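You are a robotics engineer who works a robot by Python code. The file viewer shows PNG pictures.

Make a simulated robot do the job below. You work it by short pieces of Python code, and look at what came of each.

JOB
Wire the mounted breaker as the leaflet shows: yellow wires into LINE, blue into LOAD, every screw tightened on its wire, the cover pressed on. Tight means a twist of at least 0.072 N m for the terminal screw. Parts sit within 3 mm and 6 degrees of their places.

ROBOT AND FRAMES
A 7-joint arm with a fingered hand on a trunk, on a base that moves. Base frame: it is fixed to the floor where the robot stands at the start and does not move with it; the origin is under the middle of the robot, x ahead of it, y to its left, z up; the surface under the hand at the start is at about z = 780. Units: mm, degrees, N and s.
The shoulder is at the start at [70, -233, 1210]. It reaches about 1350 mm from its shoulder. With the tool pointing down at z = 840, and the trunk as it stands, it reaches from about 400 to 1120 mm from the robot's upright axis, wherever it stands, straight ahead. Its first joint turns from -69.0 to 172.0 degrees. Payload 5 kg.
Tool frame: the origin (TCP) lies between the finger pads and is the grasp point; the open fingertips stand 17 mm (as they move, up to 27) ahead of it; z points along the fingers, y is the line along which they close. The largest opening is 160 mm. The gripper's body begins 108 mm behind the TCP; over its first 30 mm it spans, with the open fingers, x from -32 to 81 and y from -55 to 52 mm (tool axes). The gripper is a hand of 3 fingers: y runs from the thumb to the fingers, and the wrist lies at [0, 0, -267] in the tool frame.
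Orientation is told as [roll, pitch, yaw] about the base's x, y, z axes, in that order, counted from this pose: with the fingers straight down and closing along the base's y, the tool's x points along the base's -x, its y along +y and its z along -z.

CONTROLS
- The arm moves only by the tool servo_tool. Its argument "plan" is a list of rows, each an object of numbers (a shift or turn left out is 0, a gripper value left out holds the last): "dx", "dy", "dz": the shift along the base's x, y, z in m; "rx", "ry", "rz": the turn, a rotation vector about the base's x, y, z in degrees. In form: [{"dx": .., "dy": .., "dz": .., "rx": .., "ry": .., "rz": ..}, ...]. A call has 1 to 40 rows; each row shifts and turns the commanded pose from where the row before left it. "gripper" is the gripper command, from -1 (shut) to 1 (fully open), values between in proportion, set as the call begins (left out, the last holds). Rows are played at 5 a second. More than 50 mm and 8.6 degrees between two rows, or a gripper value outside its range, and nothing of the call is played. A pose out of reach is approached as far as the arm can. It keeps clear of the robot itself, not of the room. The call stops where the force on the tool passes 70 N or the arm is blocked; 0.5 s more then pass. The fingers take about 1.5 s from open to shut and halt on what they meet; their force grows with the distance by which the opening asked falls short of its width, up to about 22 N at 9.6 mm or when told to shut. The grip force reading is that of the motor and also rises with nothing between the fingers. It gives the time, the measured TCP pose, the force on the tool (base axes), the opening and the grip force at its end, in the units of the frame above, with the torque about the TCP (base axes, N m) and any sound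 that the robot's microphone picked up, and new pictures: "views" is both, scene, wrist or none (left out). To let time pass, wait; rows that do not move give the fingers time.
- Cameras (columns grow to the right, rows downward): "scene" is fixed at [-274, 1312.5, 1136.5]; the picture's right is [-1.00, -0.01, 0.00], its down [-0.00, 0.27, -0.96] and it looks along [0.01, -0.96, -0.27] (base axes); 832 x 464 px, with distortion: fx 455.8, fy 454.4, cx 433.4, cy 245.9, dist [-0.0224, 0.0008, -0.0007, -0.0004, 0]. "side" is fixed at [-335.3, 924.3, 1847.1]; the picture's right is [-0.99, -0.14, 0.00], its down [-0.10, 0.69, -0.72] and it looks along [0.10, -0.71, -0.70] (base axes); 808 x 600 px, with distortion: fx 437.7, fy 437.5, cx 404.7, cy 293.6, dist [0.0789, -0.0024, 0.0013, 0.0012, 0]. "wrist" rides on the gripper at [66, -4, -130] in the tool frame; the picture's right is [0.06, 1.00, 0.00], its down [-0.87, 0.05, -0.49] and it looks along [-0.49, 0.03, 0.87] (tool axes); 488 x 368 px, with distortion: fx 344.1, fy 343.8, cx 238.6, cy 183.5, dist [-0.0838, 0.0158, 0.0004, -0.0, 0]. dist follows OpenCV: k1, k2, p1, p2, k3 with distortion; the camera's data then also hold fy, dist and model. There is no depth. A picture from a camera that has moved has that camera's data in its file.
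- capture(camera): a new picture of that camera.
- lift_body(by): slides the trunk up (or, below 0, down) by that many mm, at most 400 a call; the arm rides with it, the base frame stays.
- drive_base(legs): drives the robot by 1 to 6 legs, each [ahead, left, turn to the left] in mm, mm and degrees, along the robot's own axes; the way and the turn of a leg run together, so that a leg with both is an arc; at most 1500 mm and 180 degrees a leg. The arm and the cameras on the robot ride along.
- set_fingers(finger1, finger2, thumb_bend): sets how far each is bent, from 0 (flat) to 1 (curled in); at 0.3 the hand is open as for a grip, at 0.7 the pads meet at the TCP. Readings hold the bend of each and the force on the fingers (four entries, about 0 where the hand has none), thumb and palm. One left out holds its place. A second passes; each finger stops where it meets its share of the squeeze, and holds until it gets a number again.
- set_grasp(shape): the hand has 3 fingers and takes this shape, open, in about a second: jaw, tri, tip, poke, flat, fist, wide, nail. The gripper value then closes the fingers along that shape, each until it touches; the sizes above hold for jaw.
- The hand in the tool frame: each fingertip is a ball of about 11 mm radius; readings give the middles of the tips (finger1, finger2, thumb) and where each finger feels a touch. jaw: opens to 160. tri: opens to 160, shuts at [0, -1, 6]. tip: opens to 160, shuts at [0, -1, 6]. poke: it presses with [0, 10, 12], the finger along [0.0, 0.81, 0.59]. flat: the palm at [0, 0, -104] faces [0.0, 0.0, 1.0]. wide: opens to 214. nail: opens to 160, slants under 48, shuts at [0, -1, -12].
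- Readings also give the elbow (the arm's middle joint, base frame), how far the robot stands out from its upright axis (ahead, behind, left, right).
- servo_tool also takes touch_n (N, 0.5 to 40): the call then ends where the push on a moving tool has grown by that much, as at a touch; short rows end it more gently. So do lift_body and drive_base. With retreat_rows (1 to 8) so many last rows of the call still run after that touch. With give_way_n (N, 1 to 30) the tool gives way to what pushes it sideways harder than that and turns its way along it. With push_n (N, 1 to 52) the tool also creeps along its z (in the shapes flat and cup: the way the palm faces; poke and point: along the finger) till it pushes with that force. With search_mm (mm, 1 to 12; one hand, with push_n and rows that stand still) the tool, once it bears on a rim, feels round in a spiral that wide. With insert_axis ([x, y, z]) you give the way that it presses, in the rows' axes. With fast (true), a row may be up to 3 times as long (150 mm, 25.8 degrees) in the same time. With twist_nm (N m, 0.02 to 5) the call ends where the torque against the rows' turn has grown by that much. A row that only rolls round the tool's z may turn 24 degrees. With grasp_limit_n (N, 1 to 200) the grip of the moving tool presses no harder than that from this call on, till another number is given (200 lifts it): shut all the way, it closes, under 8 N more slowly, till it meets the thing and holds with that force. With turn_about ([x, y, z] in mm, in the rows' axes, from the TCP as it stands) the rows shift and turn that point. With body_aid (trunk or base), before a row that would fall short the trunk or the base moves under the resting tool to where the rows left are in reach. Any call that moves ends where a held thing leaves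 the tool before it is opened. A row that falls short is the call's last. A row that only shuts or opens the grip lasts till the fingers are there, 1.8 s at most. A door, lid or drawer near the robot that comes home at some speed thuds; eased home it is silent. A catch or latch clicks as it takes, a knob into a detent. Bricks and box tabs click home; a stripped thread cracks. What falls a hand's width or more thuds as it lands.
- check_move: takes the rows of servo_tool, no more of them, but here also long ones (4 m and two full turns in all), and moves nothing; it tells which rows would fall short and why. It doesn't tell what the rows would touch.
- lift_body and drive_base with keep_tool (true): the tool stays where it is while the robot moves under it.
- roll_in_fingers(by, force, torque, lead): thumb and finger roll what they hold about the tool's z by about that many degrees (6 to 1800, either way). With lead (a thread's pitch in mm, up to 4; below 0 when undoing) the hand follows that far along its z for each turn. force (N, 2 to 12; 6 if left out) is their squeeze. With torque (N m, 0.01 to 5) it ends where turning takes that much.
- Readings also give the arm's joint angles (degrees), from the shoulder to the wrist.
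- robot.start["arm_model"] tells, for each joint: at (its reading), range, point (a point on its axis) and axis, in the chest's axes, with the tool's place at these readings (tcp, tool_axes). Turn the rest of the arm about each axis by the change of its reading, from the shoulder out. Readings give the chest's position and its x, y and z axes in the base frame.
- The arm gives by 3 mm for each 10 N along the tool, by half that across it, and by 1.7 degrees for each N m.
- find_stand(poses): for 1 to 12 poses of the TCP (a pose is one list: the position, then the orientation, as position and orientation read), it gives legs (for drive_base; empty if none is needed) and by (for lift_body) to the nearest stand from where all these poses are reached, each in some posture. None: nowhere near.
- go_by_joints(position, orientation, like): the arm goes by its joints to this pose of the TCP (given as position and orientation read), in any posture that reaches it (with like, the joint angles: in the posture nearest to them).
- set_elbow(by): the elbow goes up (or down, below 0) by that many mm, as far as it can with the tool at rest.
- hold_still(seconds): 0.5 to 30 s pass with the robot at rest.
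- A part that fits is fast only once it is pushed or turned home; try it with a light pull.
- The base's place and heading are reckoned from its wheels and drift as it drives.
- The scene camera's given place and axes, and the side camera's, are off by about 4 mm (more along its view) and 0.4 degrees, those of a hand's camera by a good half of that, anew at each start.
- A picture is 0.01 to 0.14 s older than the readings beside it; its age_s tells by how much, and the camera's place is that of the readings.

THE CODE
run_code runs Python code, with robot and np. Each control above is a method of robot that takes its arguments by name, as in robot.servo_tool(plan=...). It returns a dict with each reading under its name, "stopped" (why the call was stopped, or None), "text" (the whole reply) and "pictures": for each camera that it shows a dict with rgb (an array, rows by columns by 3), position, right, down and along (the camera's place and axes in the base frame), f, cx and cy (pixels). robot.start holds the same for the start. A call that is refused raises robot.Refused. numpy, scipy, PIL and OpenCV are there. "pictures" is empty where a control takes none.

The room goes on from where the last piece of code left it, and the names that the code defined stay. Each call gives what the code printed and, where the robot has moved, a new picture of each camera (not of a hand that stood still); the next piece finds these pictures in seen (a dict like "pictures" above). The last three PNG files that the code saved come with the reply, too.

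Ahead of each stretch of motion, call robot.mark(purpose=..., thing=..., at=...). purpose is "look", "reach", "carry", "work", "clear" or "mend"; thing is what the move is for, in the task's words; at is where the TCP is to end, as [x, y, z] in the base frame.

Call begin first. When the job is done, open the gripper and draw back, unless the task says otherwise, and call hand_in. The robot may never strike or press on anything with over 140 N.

Request:
begin()

```text
The code runs in /workdir/runs/start0.
clock: 0.0
position: [589.0, -544.1, 1071.8]
orientation: [0.0, 0.1, 0.0]
force: [0.1, -0.5, 0.1]
torque: [0.01, 0.04, 0.0]
grip_width: 159.8
gripper_force: 0.0
shape: jaw
bend: [0.3, 0.3, 0.3]
finger forces: [0.0, 0.1, 0.0, 0.1, 0.0, 0.0]
fingertips: [[14.7, 89.6, 6.9], [-15.0, 90.2, 6.7], [-0.4, -91.6, 5.3]]
joint angles: [-13.6, 125.4, 14.4, 116.4, -71.5, 29.1, 40.2]
elbow: [183.2, -685.1, 1527.1]
trunk travel left (down, up): [-600.0, 340.0]
robot x, y, heading: [2.0, -1.8, 0.1]
stands out: [650.0, 280.0, 280.0, 795.0]
chest position: [2.6, -7.3, 1209.2]
chest axes: [[1.0, 0.0, -0.0027], [0.0, 1.0, 0.0055], [0.0027, -0.0055, 1.0]]
at 0 s; pictures: scene, wrist, side
```

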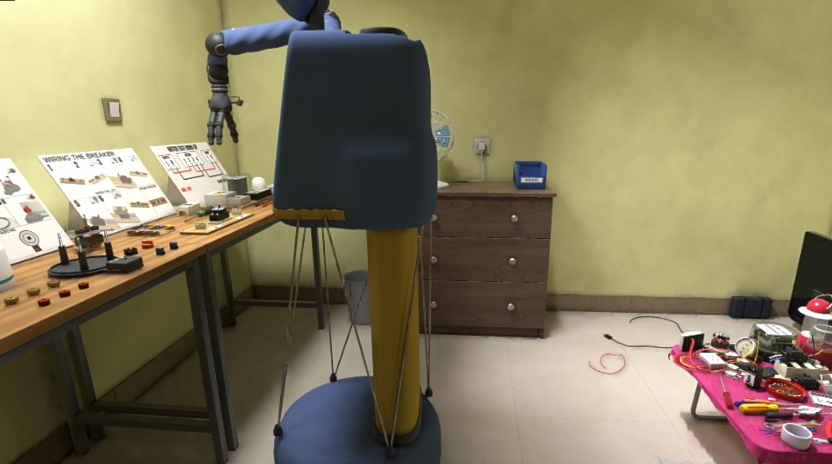

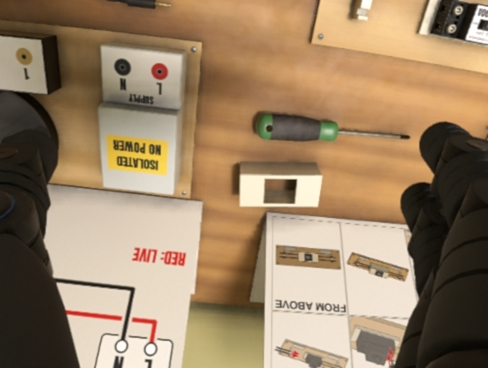

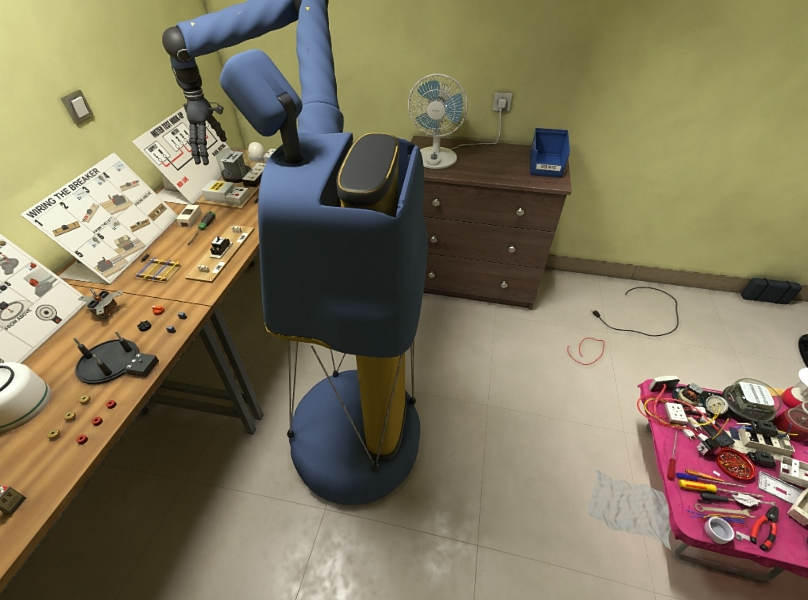

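```python
import numpy as np, cv2, json
from PIL import Image
S=robot.start
print(S.keys())
for k,v in S.items():
    if k not in('pictures','text'): print(k, v)
for c,p in S['pictures'].items():
    print(c,{k:(v if k!='rgb' else v.shape) for k,v in p.items()})
def crop(p,box,s,name):
    im=p['rgb'] if isinstance(p,dict) else p
    x0,y0,x1,y1=box
    c=cv2.resize(np.ascontiguousarray(im[y0:y1,x0:x1]),None,fx=s,fy=s,interpolation=cv2.INTER_CUBIC)
    Image.fromarray(c).save(name)
crop(S['pictures']['side'],(10,130,290,330),5,'a.png')
crop(S['pictures']['scene'],(20,130,290,290),5,'b.png')
crop(S['pictures']['wrist'],(0,0,488,368),3,'c.png')
```

```text
dict_keys(['stopped', 'text', 'clock', 'position', 'orientation', 'force', 'torque', 'grip_width', 'gripper_force', 'shape', 'bend', 'finger forces', 'fingertips', 'joint angles', 'elbow', 'trunk travel left (down, up)', 'robot x, y, heading', 'stands out', 'chest position', 'chest axes', 'pictures', 'arm_model'])
stopped None
clock 0.0
position [589.0, -544.1, 1071.8]
orientation [0.0, 0.1, 0.0]
force [0.1, -0.5, 0.1]
torque [0.01, 0.04, 0.0]
grip_width 159.8
gripper_force 0.0
shape jaw
bend [0.3, 0.3, 0.3]
finger forces [0.0, 0.1, 0.0, 0.1, 0.0, 0.0]
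fingertips [[14.7, 89.6, 6.9], [-15.0, 90.2, 6.7], [-0.4, -91.6, 5.3]]
joint angles [-13.6, 125.4, 14.4, 116.4, -71.5, 29.1, 40.2]
elbow [183.2, -685.1, 1527.1]
trunk travel left (down, up) [-600.0, 340.0]
robot x, y, heading [2.0, -1.8, 0.1]
stands out [650.0, 280.0, 280.0, 795.0]
chest position [2.6, -7.3, 1209.2]
chest axes [[1.0, 0.0, -0.0027], [0.0, 1.0, 0.0055], [0.0027, -0.0055, 1.0]]
arm_model {'at': [-13.63, 125.41, 14.44, 116.42, -71.52, 29.11, 40.16], 'range': [[-66.0, 170.0], [-23.0, 147.0], [-147.0, 147.0], [2.0, 144.0], [-84.0, 84.0], [-115.0, 115.0], [-172.0, 172.0]], 'point': [[66.7, -138.7, 1.5], [66.7, -226.6, 2.0], [89.5, -363.4, 97.6], [179.8, -677.2, 319.8], [551.2, -494.1, 220.4], [581.1, -530.0, 138.6], [581.4, -530.5, 83.6]], 'axis': [[0.0, -1.0, 0.0055], [-0.9725, 0.0013, 0.2329], [0.1349, -0.812, 0.5679], [-0.0586, 0.5656, 0.8226], [0.5609, -0.663, 0.4958], [0.7646, 0.6445, -0.0032], [0.0044, -0.0102, -0.9999]], 'slides': [False, False, False, False, False, False, False], 'tcp': [582.3, -532.7, -128.1], 'tool_axes': [[-1.0, 0.0004, -0.0044], [0.0005, 0.9999, -0.0102], [0.0044, -0.0102, -0.9999]]}
scene {'position': array([-274. , 1312.5, 1136.5]), 'right': array([-0.9999, -0.0139,  0.    ]), 'down': array([-0.0037,  0.2672, -0.9636]), 'along': array([ 0.0134, -0.9635, -0.2673]), 'f': 455.8, 'cx': 433.4, 'cy': 245.9, 'fy': 454.4, 'dist': array([-0.0224,  0.0008, -0.0007, -0.0004,  0.    ]), 'model': 'radial', 'age_s': 0.115, 'rgb': (464, 832, 3)}
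wrist {'position': array([ 522. , -549.2, 1202.1]), 'right': array([-0.0635,  0.998 ,  0.0011]), 'down': array([0.8702, 0.0549, 0.4895]), 'along': array([ 0.4885,  0.0321, -0.872 ]), 'f': 344.1, 'cx': 238.6, 'cy': 183.5, 'fy': 343.8, 'dist': array([-0.0838,  0.0158,  0.0004, -0.    ,  0.    ]), 'model': 'radial', 'age_s': 0.106, 'rgb': (368, 488, 3)}
side {'position': array([-335.3,  924.3, 1847.1]), 'right': array([-0.9903, -0.1391,  0.    ]), 'down': array([-0.0967,  0.6886, -0.7186]), 'along': array([ 0.1   , -0.7116, -0.6954]), 'f': 437.7, 'cx': 404.7, 'cy': 293.6, 'fy': 437.5, 'dist': array([ 0.0789, -0.0024,  0.0013,  0.0012,  0.    ]), 'model': 'radial', 'age_s': 0.107, 'rgb': (600, 808, 3)}
at 0 s; pictures: a.png, b.png, c.png
```

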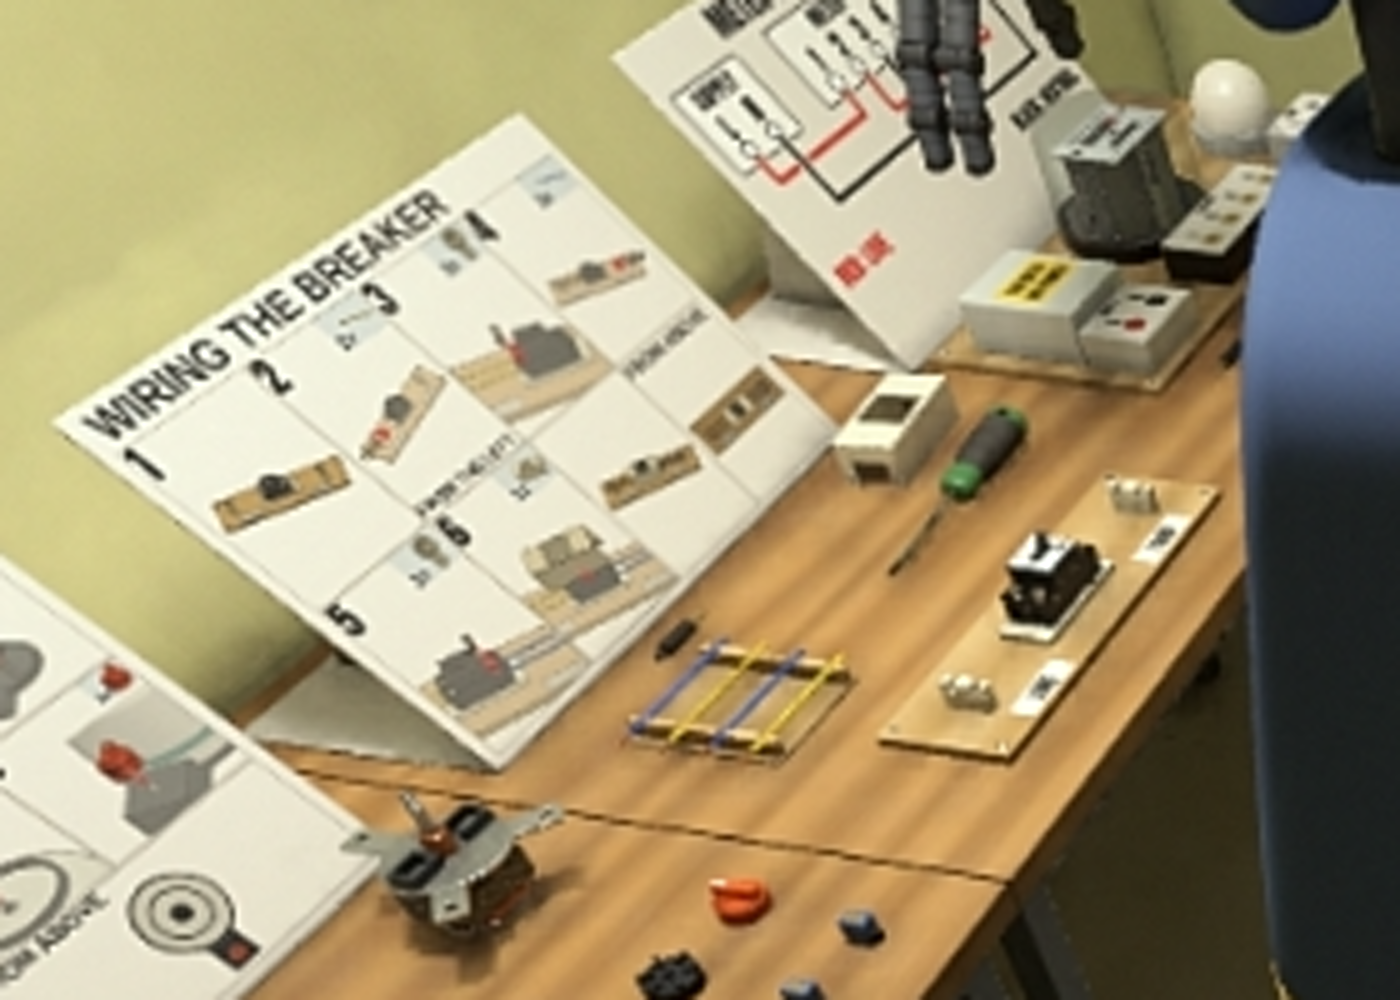

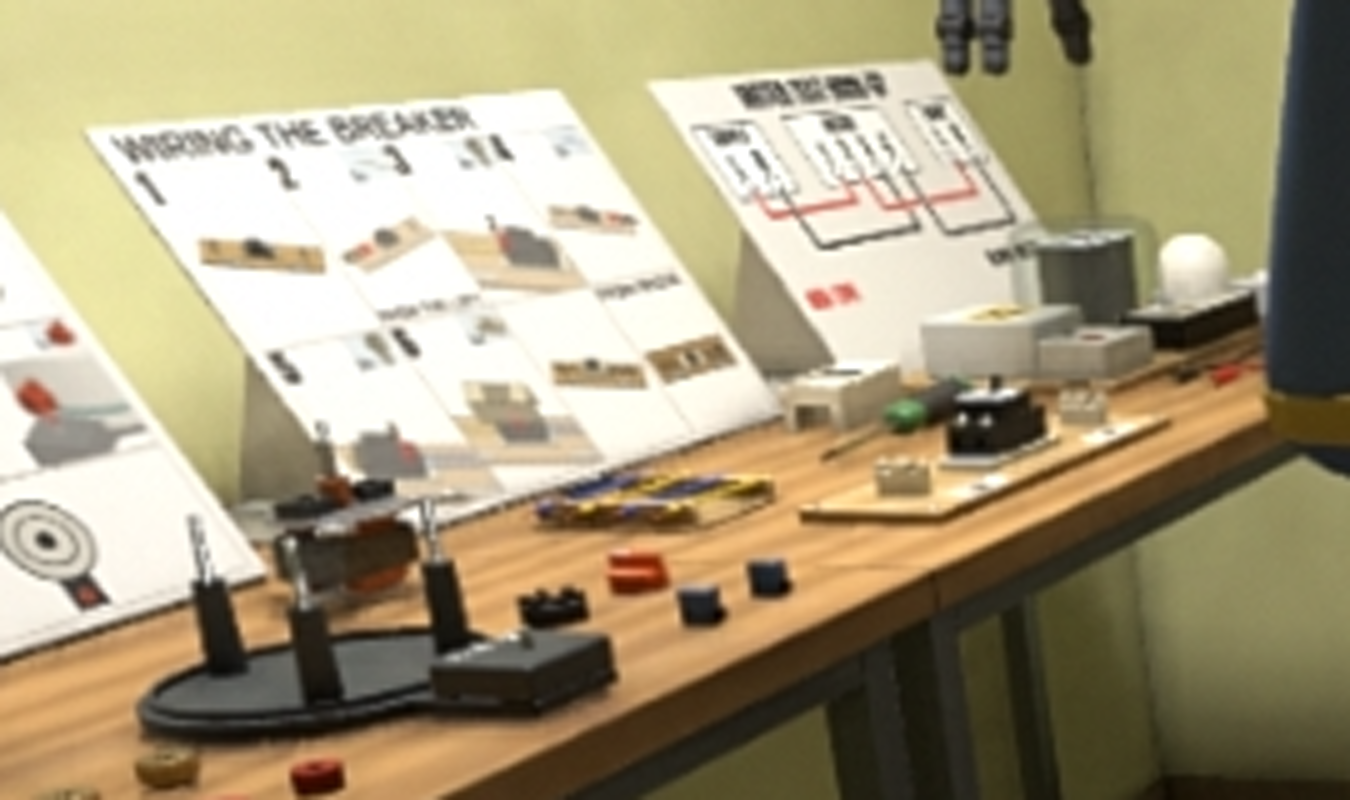

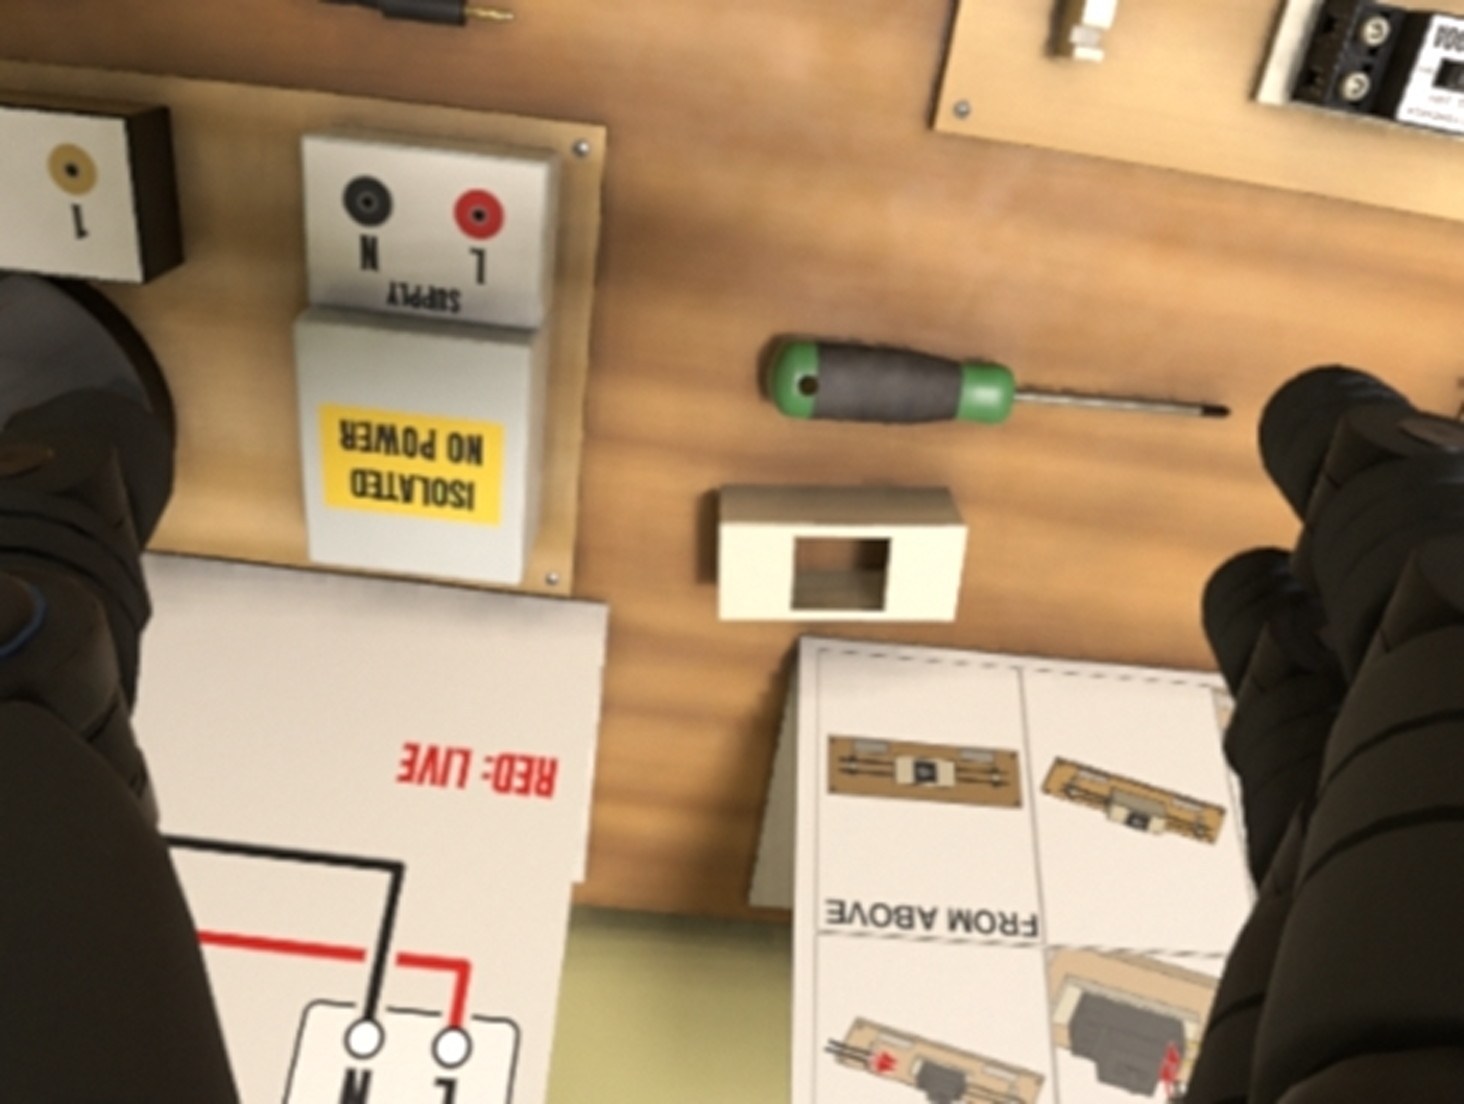

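```python
from scipy.spatial.transform import Rotation as Rot
np.set_printoptions(precision=2,suppress=True,linewidth=160)
def Kof(p): return np.array([[p['f'],0,p['cx']],[0,p.get('fy',p['f']),p['cy']],[0,0,1.]])
def Rof(p):
    R=np.array([p['right'],p['down'],p['along']],float)
    u,s,vt=np.linalg.svd(R); return u@vt
def ray(p,u,v):
    n=cv2.undistortPointsIter(np.array([[[u,v]]],float),Kof(p),np.array(p['dist'],float),None,None,(3,50,1e-9))[0,0]
    d=Rof(p).T@np.array([n[0],n[1],1.]); return np.array(p['position'],float),d/np.linalg.norm(d)
def onz(p,u,v,z):
    o,d=ray(p,u,v); return o+d*(z-o[2])/d[2]
def proj(p,X):
    X=np.atleast_2d(np.array(X,float)); c=(Rof(p)@(X-np.array(p['position'])).T).T
    uv,_=cv2.projectPoints(c,np.zeros(3),np.zeros(3),Kof(p),np.array(p['dist'],float)); return uv[:,0].squeeze()
def tri(obs):
    A=np.zeros((3,3));b=np.zeros(3)
    for p,u,v in obs:
        o,d=ray(p,u,v);M=np.eye(3)-np.outer(d,d);A+=M;b+=M@o
    X=np.linalg.solve(A,b)
    return X,[proj(p,X)-np.array([u,v]) for p,u,v in obs]
P0=S['pictures']; sd=P0['side']; sc=P0['scene']; w0=P0['wrist']
def a2(x,y): return (sd,10+(x+.5)/5-.5,130+(y+.5)/5-.5)
def b2(x,y): return (sc,20+(x+.5)/5-.5,130+(y+.5)/5-.5)
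def c2(x,y): return (w0,(x+.5)/3-.5,(y+.5)/3-.5)
print('sd tip',tri([a2(892,574),b2(822,459),c2(1229,411)]))
print('board corner far',tri([a2(1105,476),c2(936,127)]))
print('board near-left',tri([a2(1010,757),b2(945,514)]))
print('board far-left',tri([a2(878,739),b2(800,510)]))
print('board near-right',tri([a2(1220,487),b2(1168,419)]))
print('leaflet TL',tri([a2(52,418),b2(86,131)]))
print('leaflet TR',tri([a2(521,114),b2(559,91)]))
print('leaflet BR',tri([a2(838,425),b2(783,416),c2(800,637)]))
print('leaflet BL',onz(*a2(497,768),780))
for n,(x,y) in dict(b1a=(636,729),b1b=(719,646),y1a=(675,742),y1b=(762,647),b2a=(715,746),b2b=(801,652),y2a=(755,749),y2b=(842,657),blk=(678,638)).items():
    print(n,onz(*a2(x,y),795))
```

```text
sd tip (array([ 675.18, -312.67,  782.34]), [array([2.48, 1.65]), array([-1.43, -1.66]), array([-1.18,  2.46])])
board corner far (array([ 570.13, -460.  ,  790.76]), [array([ 1.84, -0.04]), array([2.02, 5.89])])
board near-left (array([ 500.2 , -137.65,  779.46]), [array([2.6 , 0.12]), array([-2.7 , -0.52])])
board far-left (array([ 599.5 , -141.67,  780.74]), [array([2.37, 0.09]), array([-2.45, -0.48])])
board near-right (array([ 485.24, -478.88,  774.55]), [array([1.81, 0.2 ]), array([-1.82, -0.36])])
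leaflet TL (array([ 996.05,  -95.72, 1036.7 ]), [array([4.  , 0.25]), array([-3.46, -1.  ])])
leaflet TR (array([ 969.62, -515.35, 1035.83]), [array([2.99, 0.46]), array([-2.58, -0.77])])
leaflet BR (array([ 808.92, -491.66,  781.03]), [array([3.28, 2.58]), array([-1.98, -2.08]), array([-1.59,  3.01])])
leaflet BL [846.12 -77.18 780.  ]
b1a [ 762.55 -113.44  795.  ]
b1b [ 756.53 -206.96  795.  ]
y1a [ 729.15 -104.4   795.  ]
y1b [ 726.05 -210.32  795.  ]
b2a [ 700.42 -104.28  795.  ]
b2b [ 695.9  -208.96  795.  ]
y2a [ 672.24 -105.13  795.  ]
y2b [ 664.4 -207.8  795. ]
blk [ 789.94 -211.35  795.  ]
at 0 s; pictures: none, as the robot has not moved
```

```python
R0=np.diag([-1.,1,-1])
def Rm(o): return Rot.from_euler('xyz',o,degrees=True).as_matrix()@R0
def eul(R): return Rot.from_matrix(R@R0).as_euler('xyz',degrees=True)
last=dict(S); LOG=[]; PICS={}
def upd(r,show=True):
    global last
    last=r; LOG.append({k:v for k,v in r.items() if k!='pictures'})
    if show: print('t',r.get('clock'),'pos',r['position'],'ori',r['orientation'],'F',r['force'],'T',r['torque'],'w',r['grip_width'],'gf',r['gripper_force'],'stop',r['stopped'],'J',r['joint angles'])
    return r
def pose(): return np.array(last['position'],float),Rm(last['orientation'])
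def rows_path(wps,start=None,vmm=40,vdeg=7.5,ease=True,nmin=1):
    # wps: list of (pos,R); smooth polyline, eased ends
    p,R=start if start is not None else pose()
    Ps=[p]+[np.array(w[0],float) for w in wps]; Rs=[R]+[w[1] for w in wps]
    L=[max(np.linalg.norm(Ps[i+1]-Ps[i])/vmm,np.degrees(Rot.from_matrix(Rs[i+1]@Rs[i].T).magnitude())/vdeg,1e-6) for i in range(len(wps))]
    C=np.r_[0,np.cumsum(L)]; T=C[-1]
    n=max(nmin,int(np.ceil(T+(1.0 if ease and T>1.5 else 0))))
    wgt=np.ones(n)
    if ease and T>1.5: wgt[0]=wgt[-1]=.5
    s=np.cumsum(wgt)/wgt.sum()*T
    rows=[];pp,RR=p,R
    for t in s:
        i=min(np.searchsorted(C,t-1e-9)-1,len(wps)-1); i=max(i,0); a=(t-C[i])/L[i]
        q=Ps[i]+(Ps[i+1]-Ps[i])*a
        Q=Rot.from_rotvec(Rot.from_matrix(Rs[i+1]@Rs[i].T).as_rotvec()*a).as_matrix()@Rs[i]
        d=(q-pp)/1000; rv=np.degrees(Rot.from_matrix(Q@RR.T).as_rotvec())
        rows.append(dict(dx=d[0],dy=d[1],dz=d[2],rx=rv[0],ry=rv[1],rz=rv[2])); pp,RR=q,Q
    return [{k:float(v) for k,v in r.items()} for r in rows]
def go(wps,vmm=40,vdeg=7.5,ease=True,nmin=1,start=None,extra=0,**kw):
    rows=rows_path(wps,start,vmm,vdeg,ease,nmin)+[dict(dx=0.)]*extra
    return upd(robot.servo_tool(plan=rows,**kw))
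def chk(wps,start=None):
    r=robot.check_move(plan=rows_path(wps,start)); print(r['text'])
def snap(name,cam='wrist',n=1):
    ims=[];
    for i in range(n):
        r=robot.capture(camera=cam); p=r['pictures'][cam]; ims.append(p['rgb'].astype(float))
    p=dict(p); p['rgb']=np.clip(np.mean(ims,0)+.5,0,255).astype(np.uint8)
    p['tcp']=np.array(r.get('position',last['position']),float); p['ori']=np.array(r.get('orientation',last['orientation']),float)
    p['tips']=r.get('fingertips',last.get('fingertips'))
    PICS[name]=p; return p
w0['tcp']=np.array(S['position']);w0['ori']=np.array(S['orientation']);PICS['w0']=w0
robot.mark(purpose='look',thing='leaflet',at=[735,-370,1040])
go([([735,-370,1040],Rm([0,-20,0]))])
p=snap('L1',n=3); print(p['position'],p['along'],p['age_s'])
crop(p['rgb'][::-1,::-1],(0,0,488,368),3,'a.png')
```

```text
t 2.6 pos [733.0, -372.0, 1042.2] ori [0.1, -19.9, 0.0] F [-0.4, 0.1, 0.3] T [-0.05, 0.02, -0.01] w 159.9 gf 0.2 stop None J [-30.4, 134.0, 29.7, 120.8, -52.2, 8.7, 63.5]
[ 626.8 -375.7 1143.3] [ 0.76  0.03 -0.65] 0.108
at 3 s; pictures: scene, wrist, side, a.png
```

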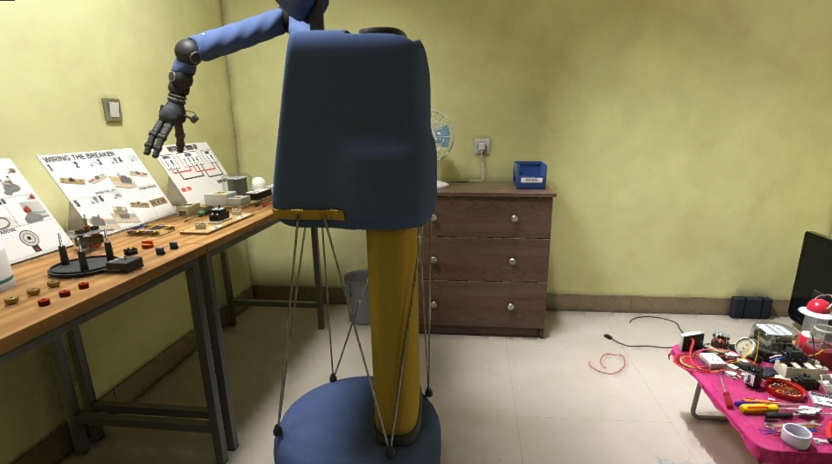

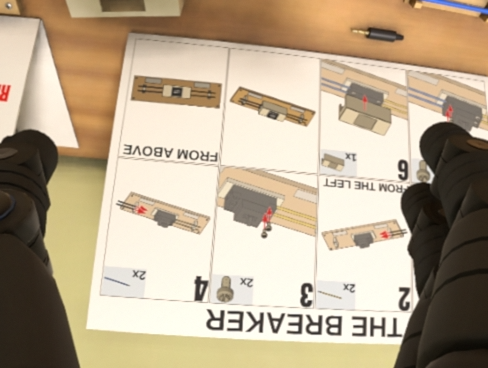

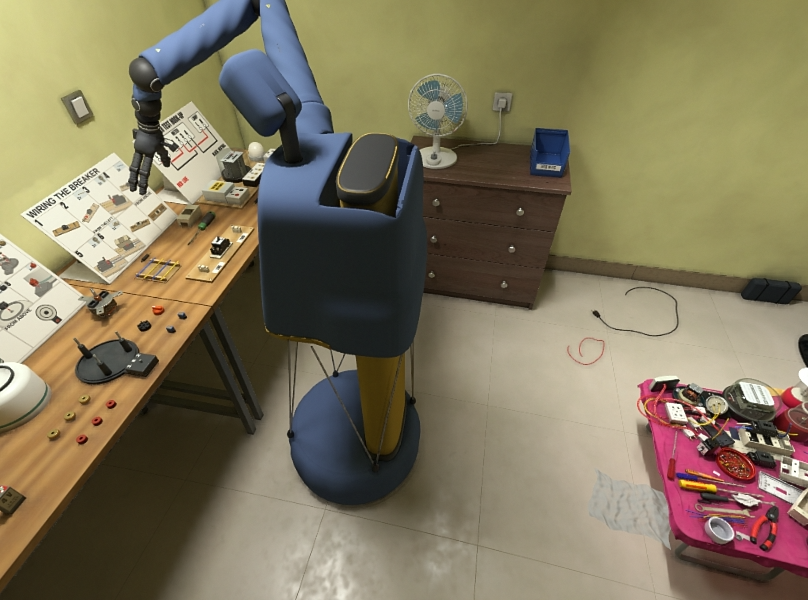

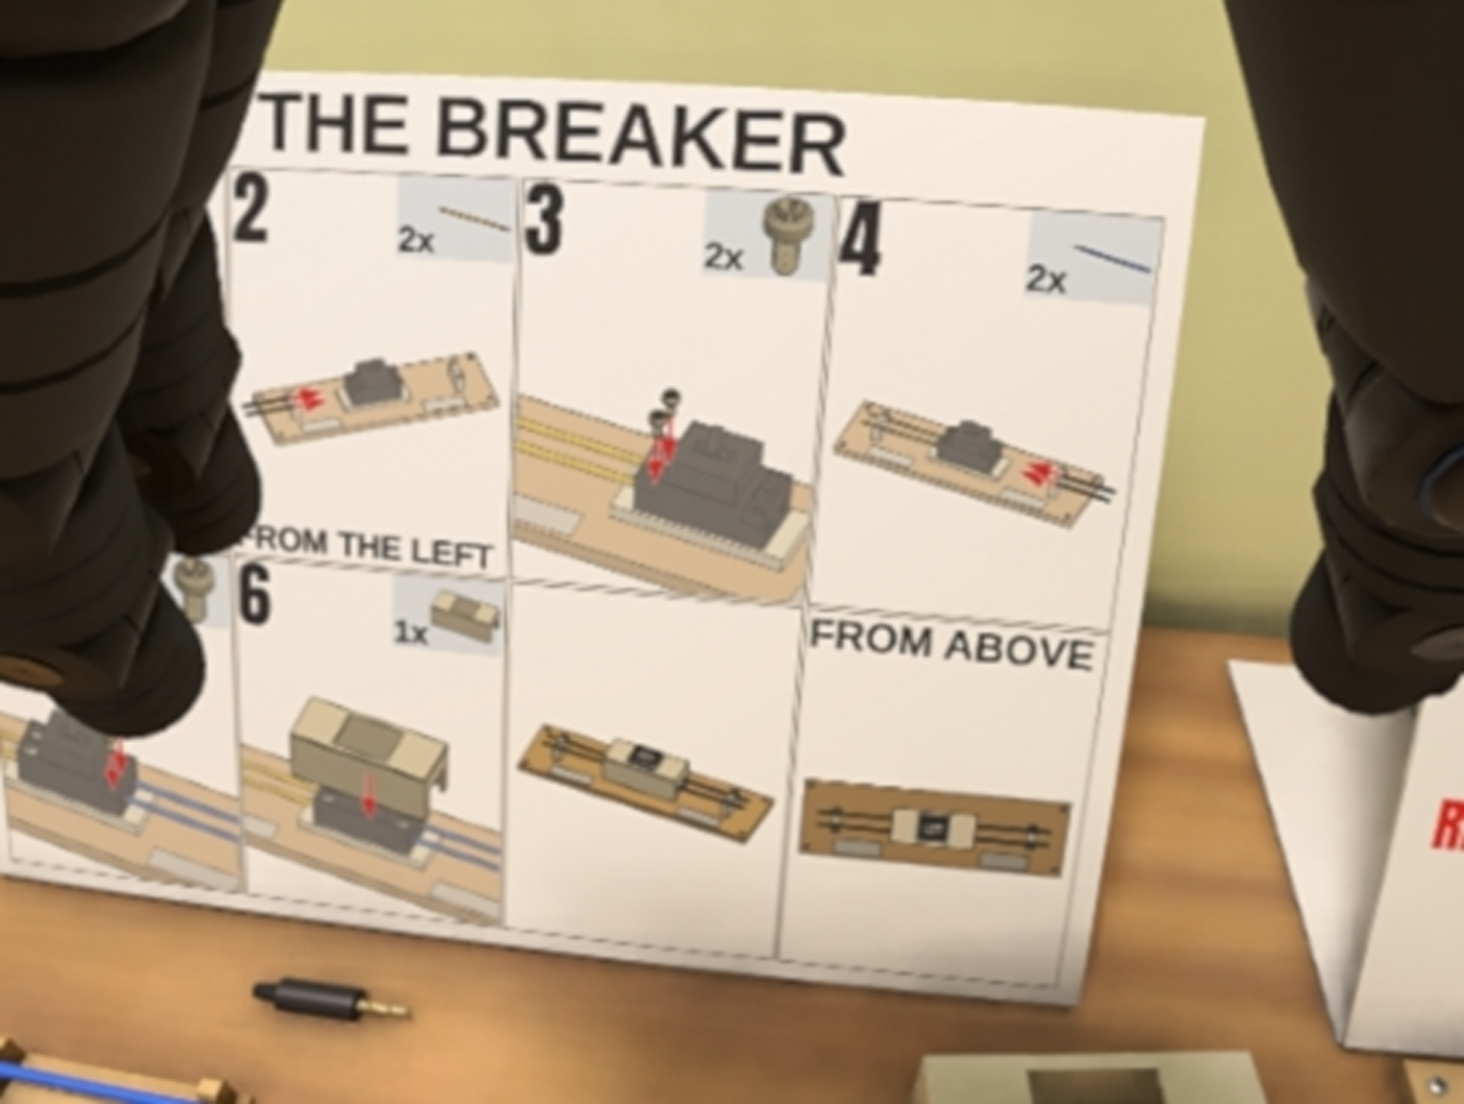

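```python
chk([([550,-410,900],Rm([0,0,90]))])
robot.mark(purpose='look',thing='breaker terminals',at=[550,-410,900])
go([([550,-410,900],Rm([0,0,90]))])
p=snap('B1',n=4); print(p['position'],p['along'],p['age_s'])
crop(p['rgb'],(0,0,488,368),3,'a.png')
```

```text
every row is in reach
fingertips at the last pose, as now bent (base frame): [[460.0, -422.0, 894.0], [460.0, -392.0, 894.0], [642.0, -407.0, 895.0]]
t 5.7 pos [550.3, -407.6, 900.2] ori [0.1, -0.4, 90.3] F [-0.6, 0.2, -0.7] T [0.01, 0.0, 0.0] w 159.9 gf 0.0 stop None J [-31.0, 131.5, 16.1, 131.6, -50.9, 12.3, -26.9]
[ 553.8 -473.9 1030.6] [-0.03  0.49 -0.87] 0.118
at 6 s; pictures: scene, wrist, side, a.png
```

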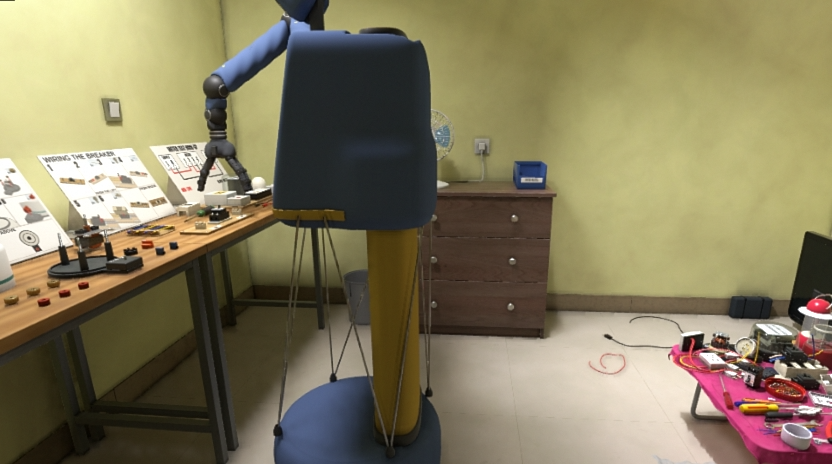

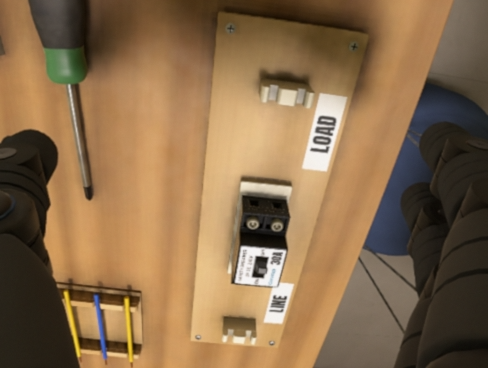

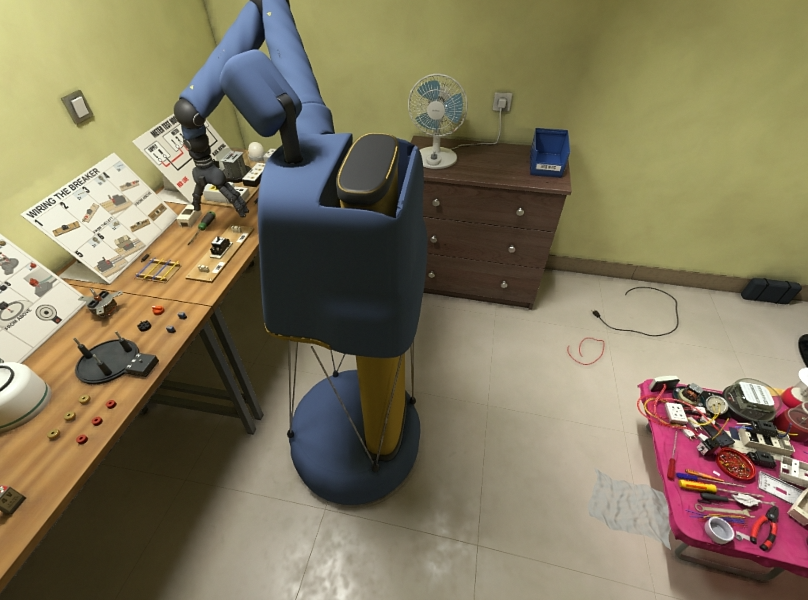

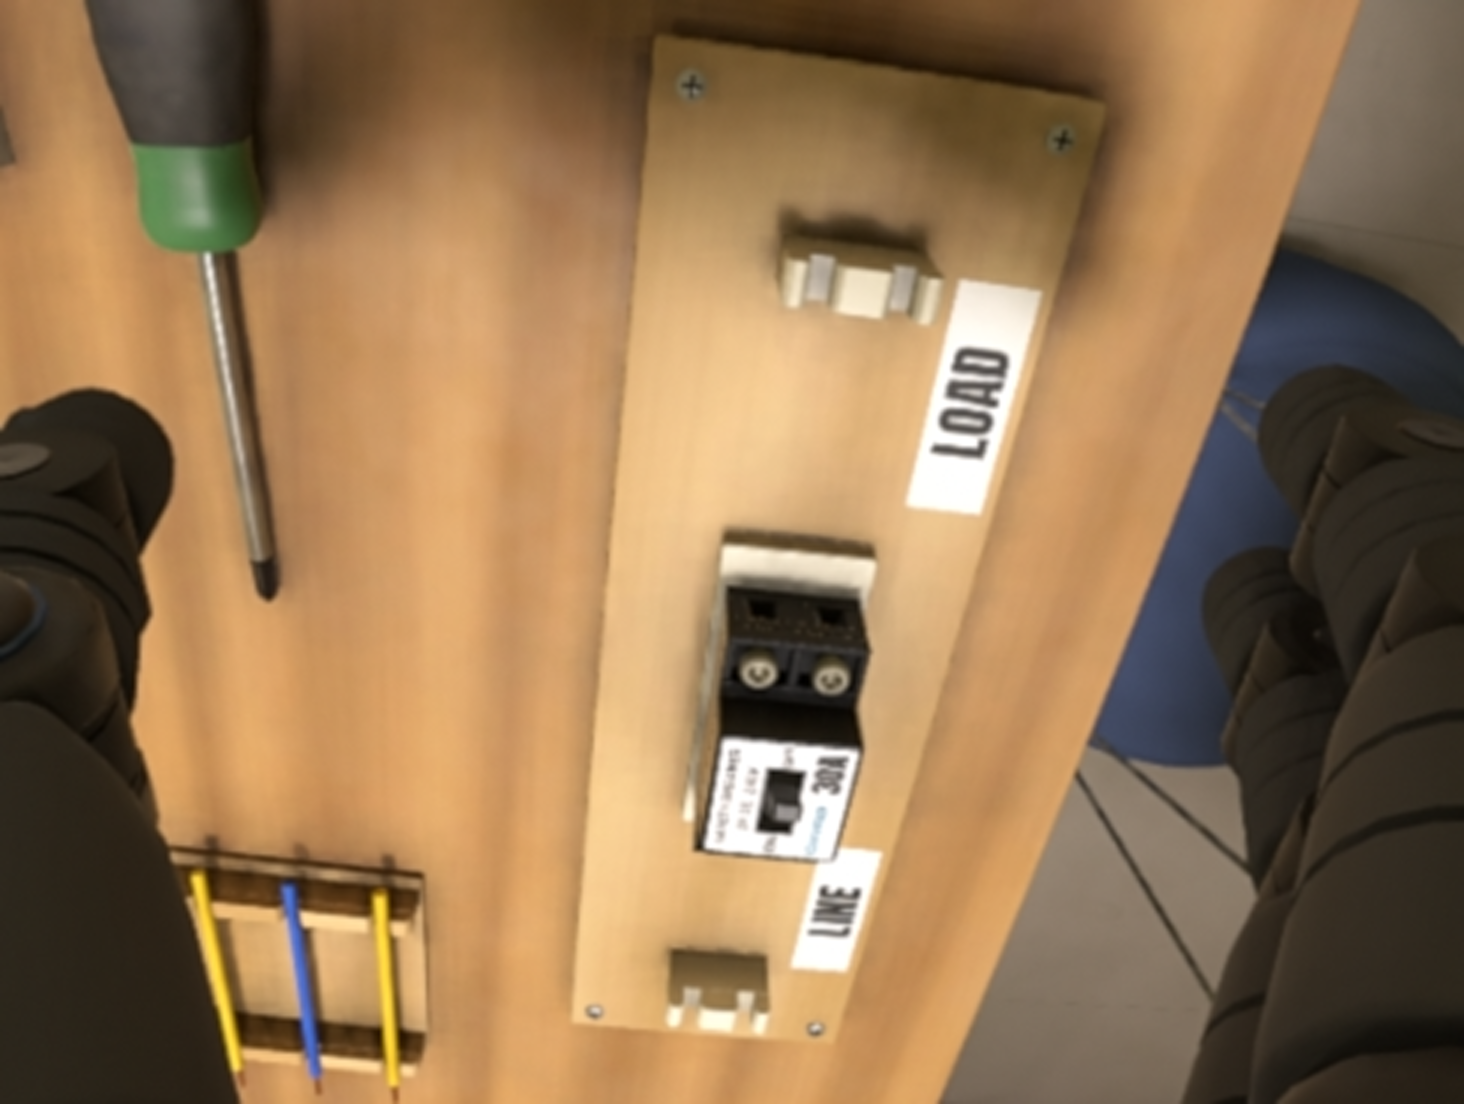

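```python
def zoom(p,box,s,name,gamma=1.0,grid=10,marks=None,lines=None):
    im=p['rgb'] if isinstance(p,dict) else p
    x0,y0,x1,y1=box
    c=cv2.resize(np.ascontiguousarray(im[y0:y1,x0:x1]).astype(np.float32),None,fx=s,fy=s,interpolation=cv2.INTER_CUBIC)
    c=(255*(np.clip(c,0,255)/255)**gamma).astype(np.uint8).copy()
    T=lambda u,v:(int(round((u-x0+.5)*s-.5)),int(round((v-y0+.5)*s-.5)))
    if grid:
        for u in range((x0//grid+1)*grid,x1,grid):
            X=T(u,0)[0]; cv2.line(c,(X,0),(X,10),(0,255,0),1); cv2.putText(c,str(u),(X-14,24),0,.45,(0,255,0),1)
        for v in range((y0//grid+1)*grid,y1,grid):
            Y=T(0,v)[1]; cv2.line(c,(0,Y),(10,Y),(0,255,0),1); cv2.putText(c,str(v),(12,Y+4),0,.45,(0,255,0),1)
    if marks is not None:
        for u,v in np.atleast_2d(marks): cv2.drawMarker(c,T(u,v),(255,0,255),cv2.MARKER_CROSS,12,1)
    if lines is not None:
        for L in lines:
            for a,b in zip(L[:-1],L[1:]): cv2.line(c,T(*a),T(*b),(0,255,255),1)
    Image.fromarray(c).save(name)
    return lambda X,Y:(x0+(X+.5)/s-.5,y0+(Y+.5)/s-.5)
B1=PICS['B1']
zoom(B1,(215,170,305,295),9,'a.png',gamma=.55)
zoom(B1,(245,60,330,120),12,'b.png')
zoom(B1,(45,270,155,368),10,'c.png')
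```

```text
at 6 s; pictures: a.png, b.png, c.png
```

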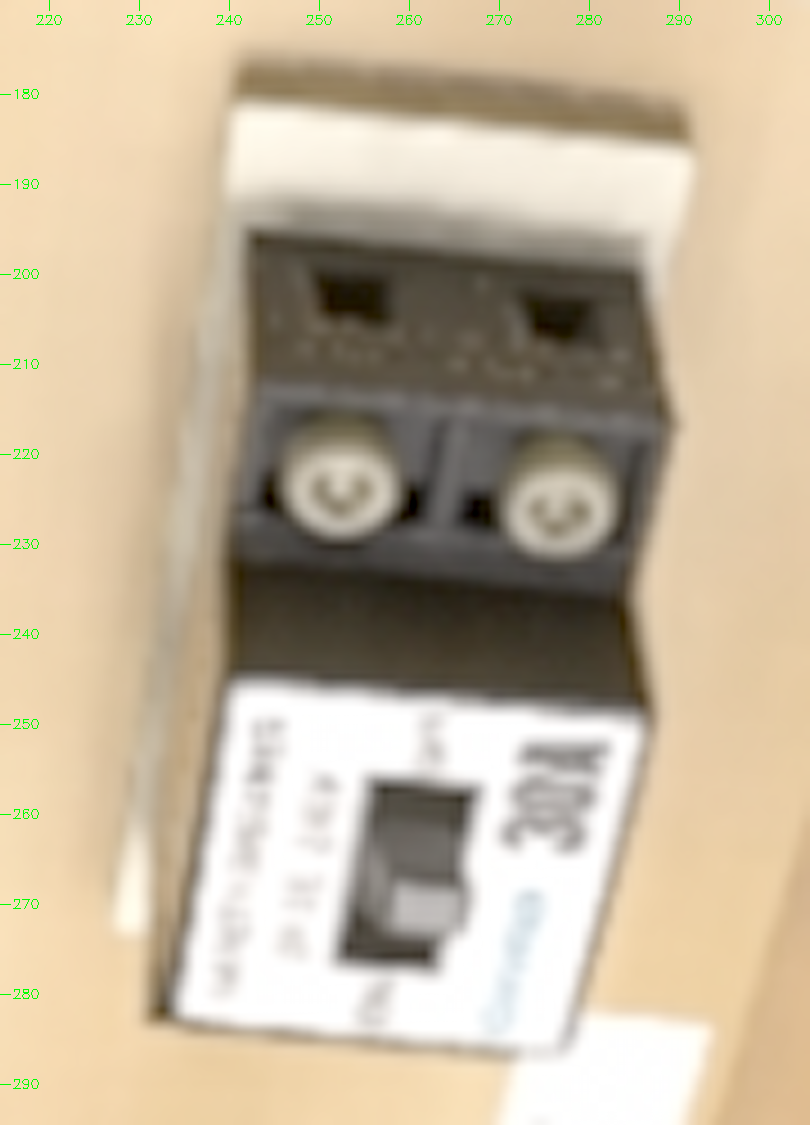

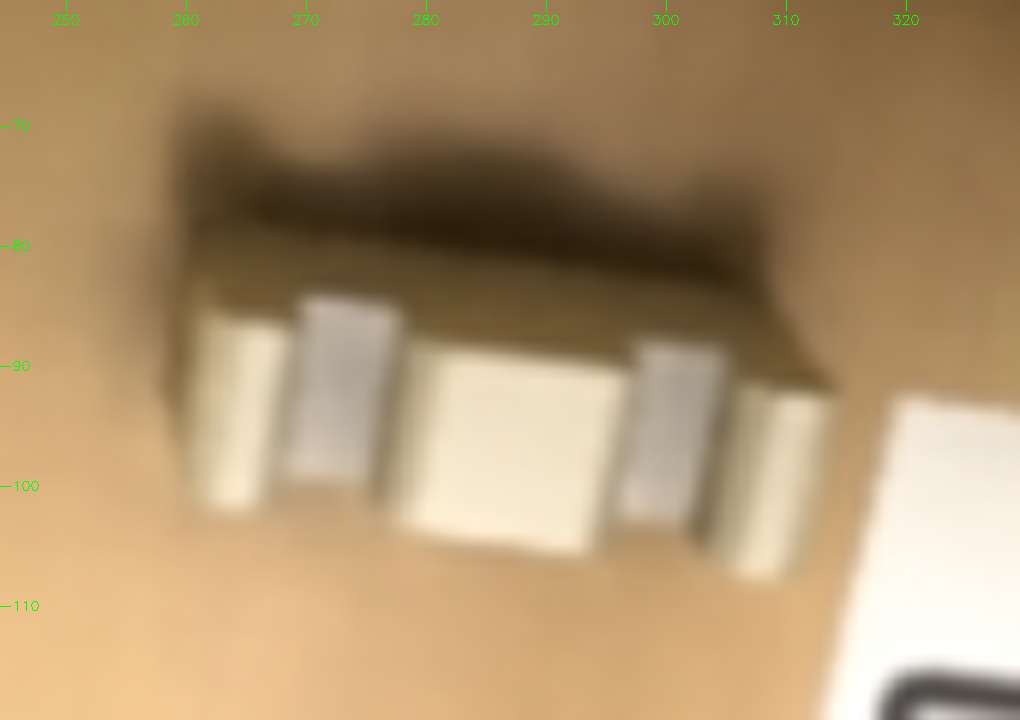

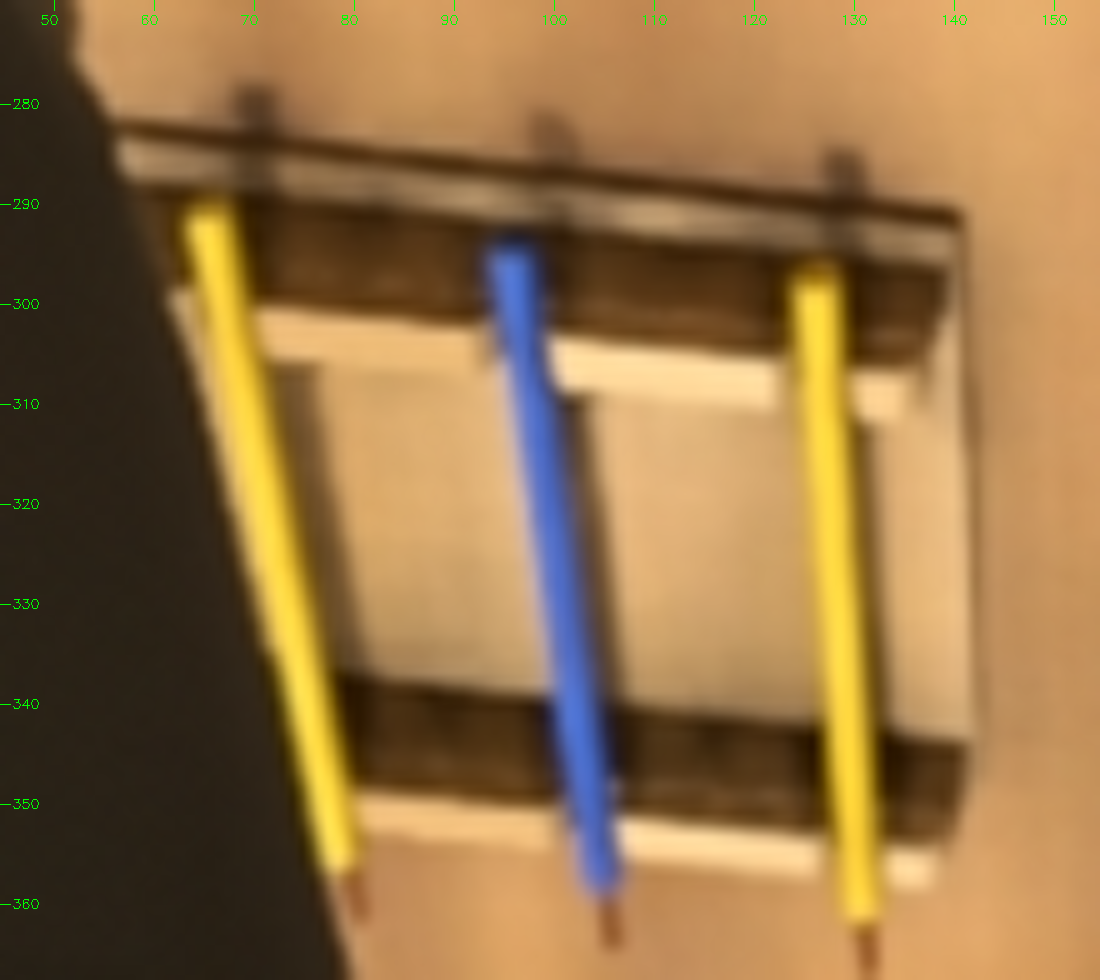

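```python
wps=[([565,-305,925],Rm([0,0,0])),([565,-205,905],Rm([0,0,-88]))]
chk(wps+[([665,-155,800],Rm([0,0,-90]))])
robot.mark(purpose='look',thing='LINE terminals',at=[565,-205,905])
go(wps,vdeg=8.2)
p=snap('B2',n=4); print(p['position'],p['along'],p['age_s'])
zoom(p,(0,0,488,368),3,'a.png',grid=20)
```

```text
would fall short: row 29 (row 29: joint 1, 2, 7 at its end (1 is at the shoulder); short by 21.0 mm and 0.0 degrees; another posture of the arm reaches the last pose; with body_aid the robot looks for a place from which the rows are in reach)
fingertips at the last pose, as now bent (base frame): [[754.0, -140.0, 793.0], [754.0, -170.0, 793.0], [572.0, -154.0, 794.0]]
t 11.5 pos [565.6, -204.1, 905.8] ori [-0.5, 0.7, -88.0] F [-0.8, 0.0, 0.4] T [-0.01, 0.02, -0.01] w 159.9 gf 0.2 stop None J [-66.2, 134.8, 68.2, 132.4, -75.1, 9.7, 173.1]
[ 559.7 -141.3 1036.9] [ 0.04 -0.48 -0.88] 0.087
at 12 s; pictures: scene, wrist, side, a.png
```

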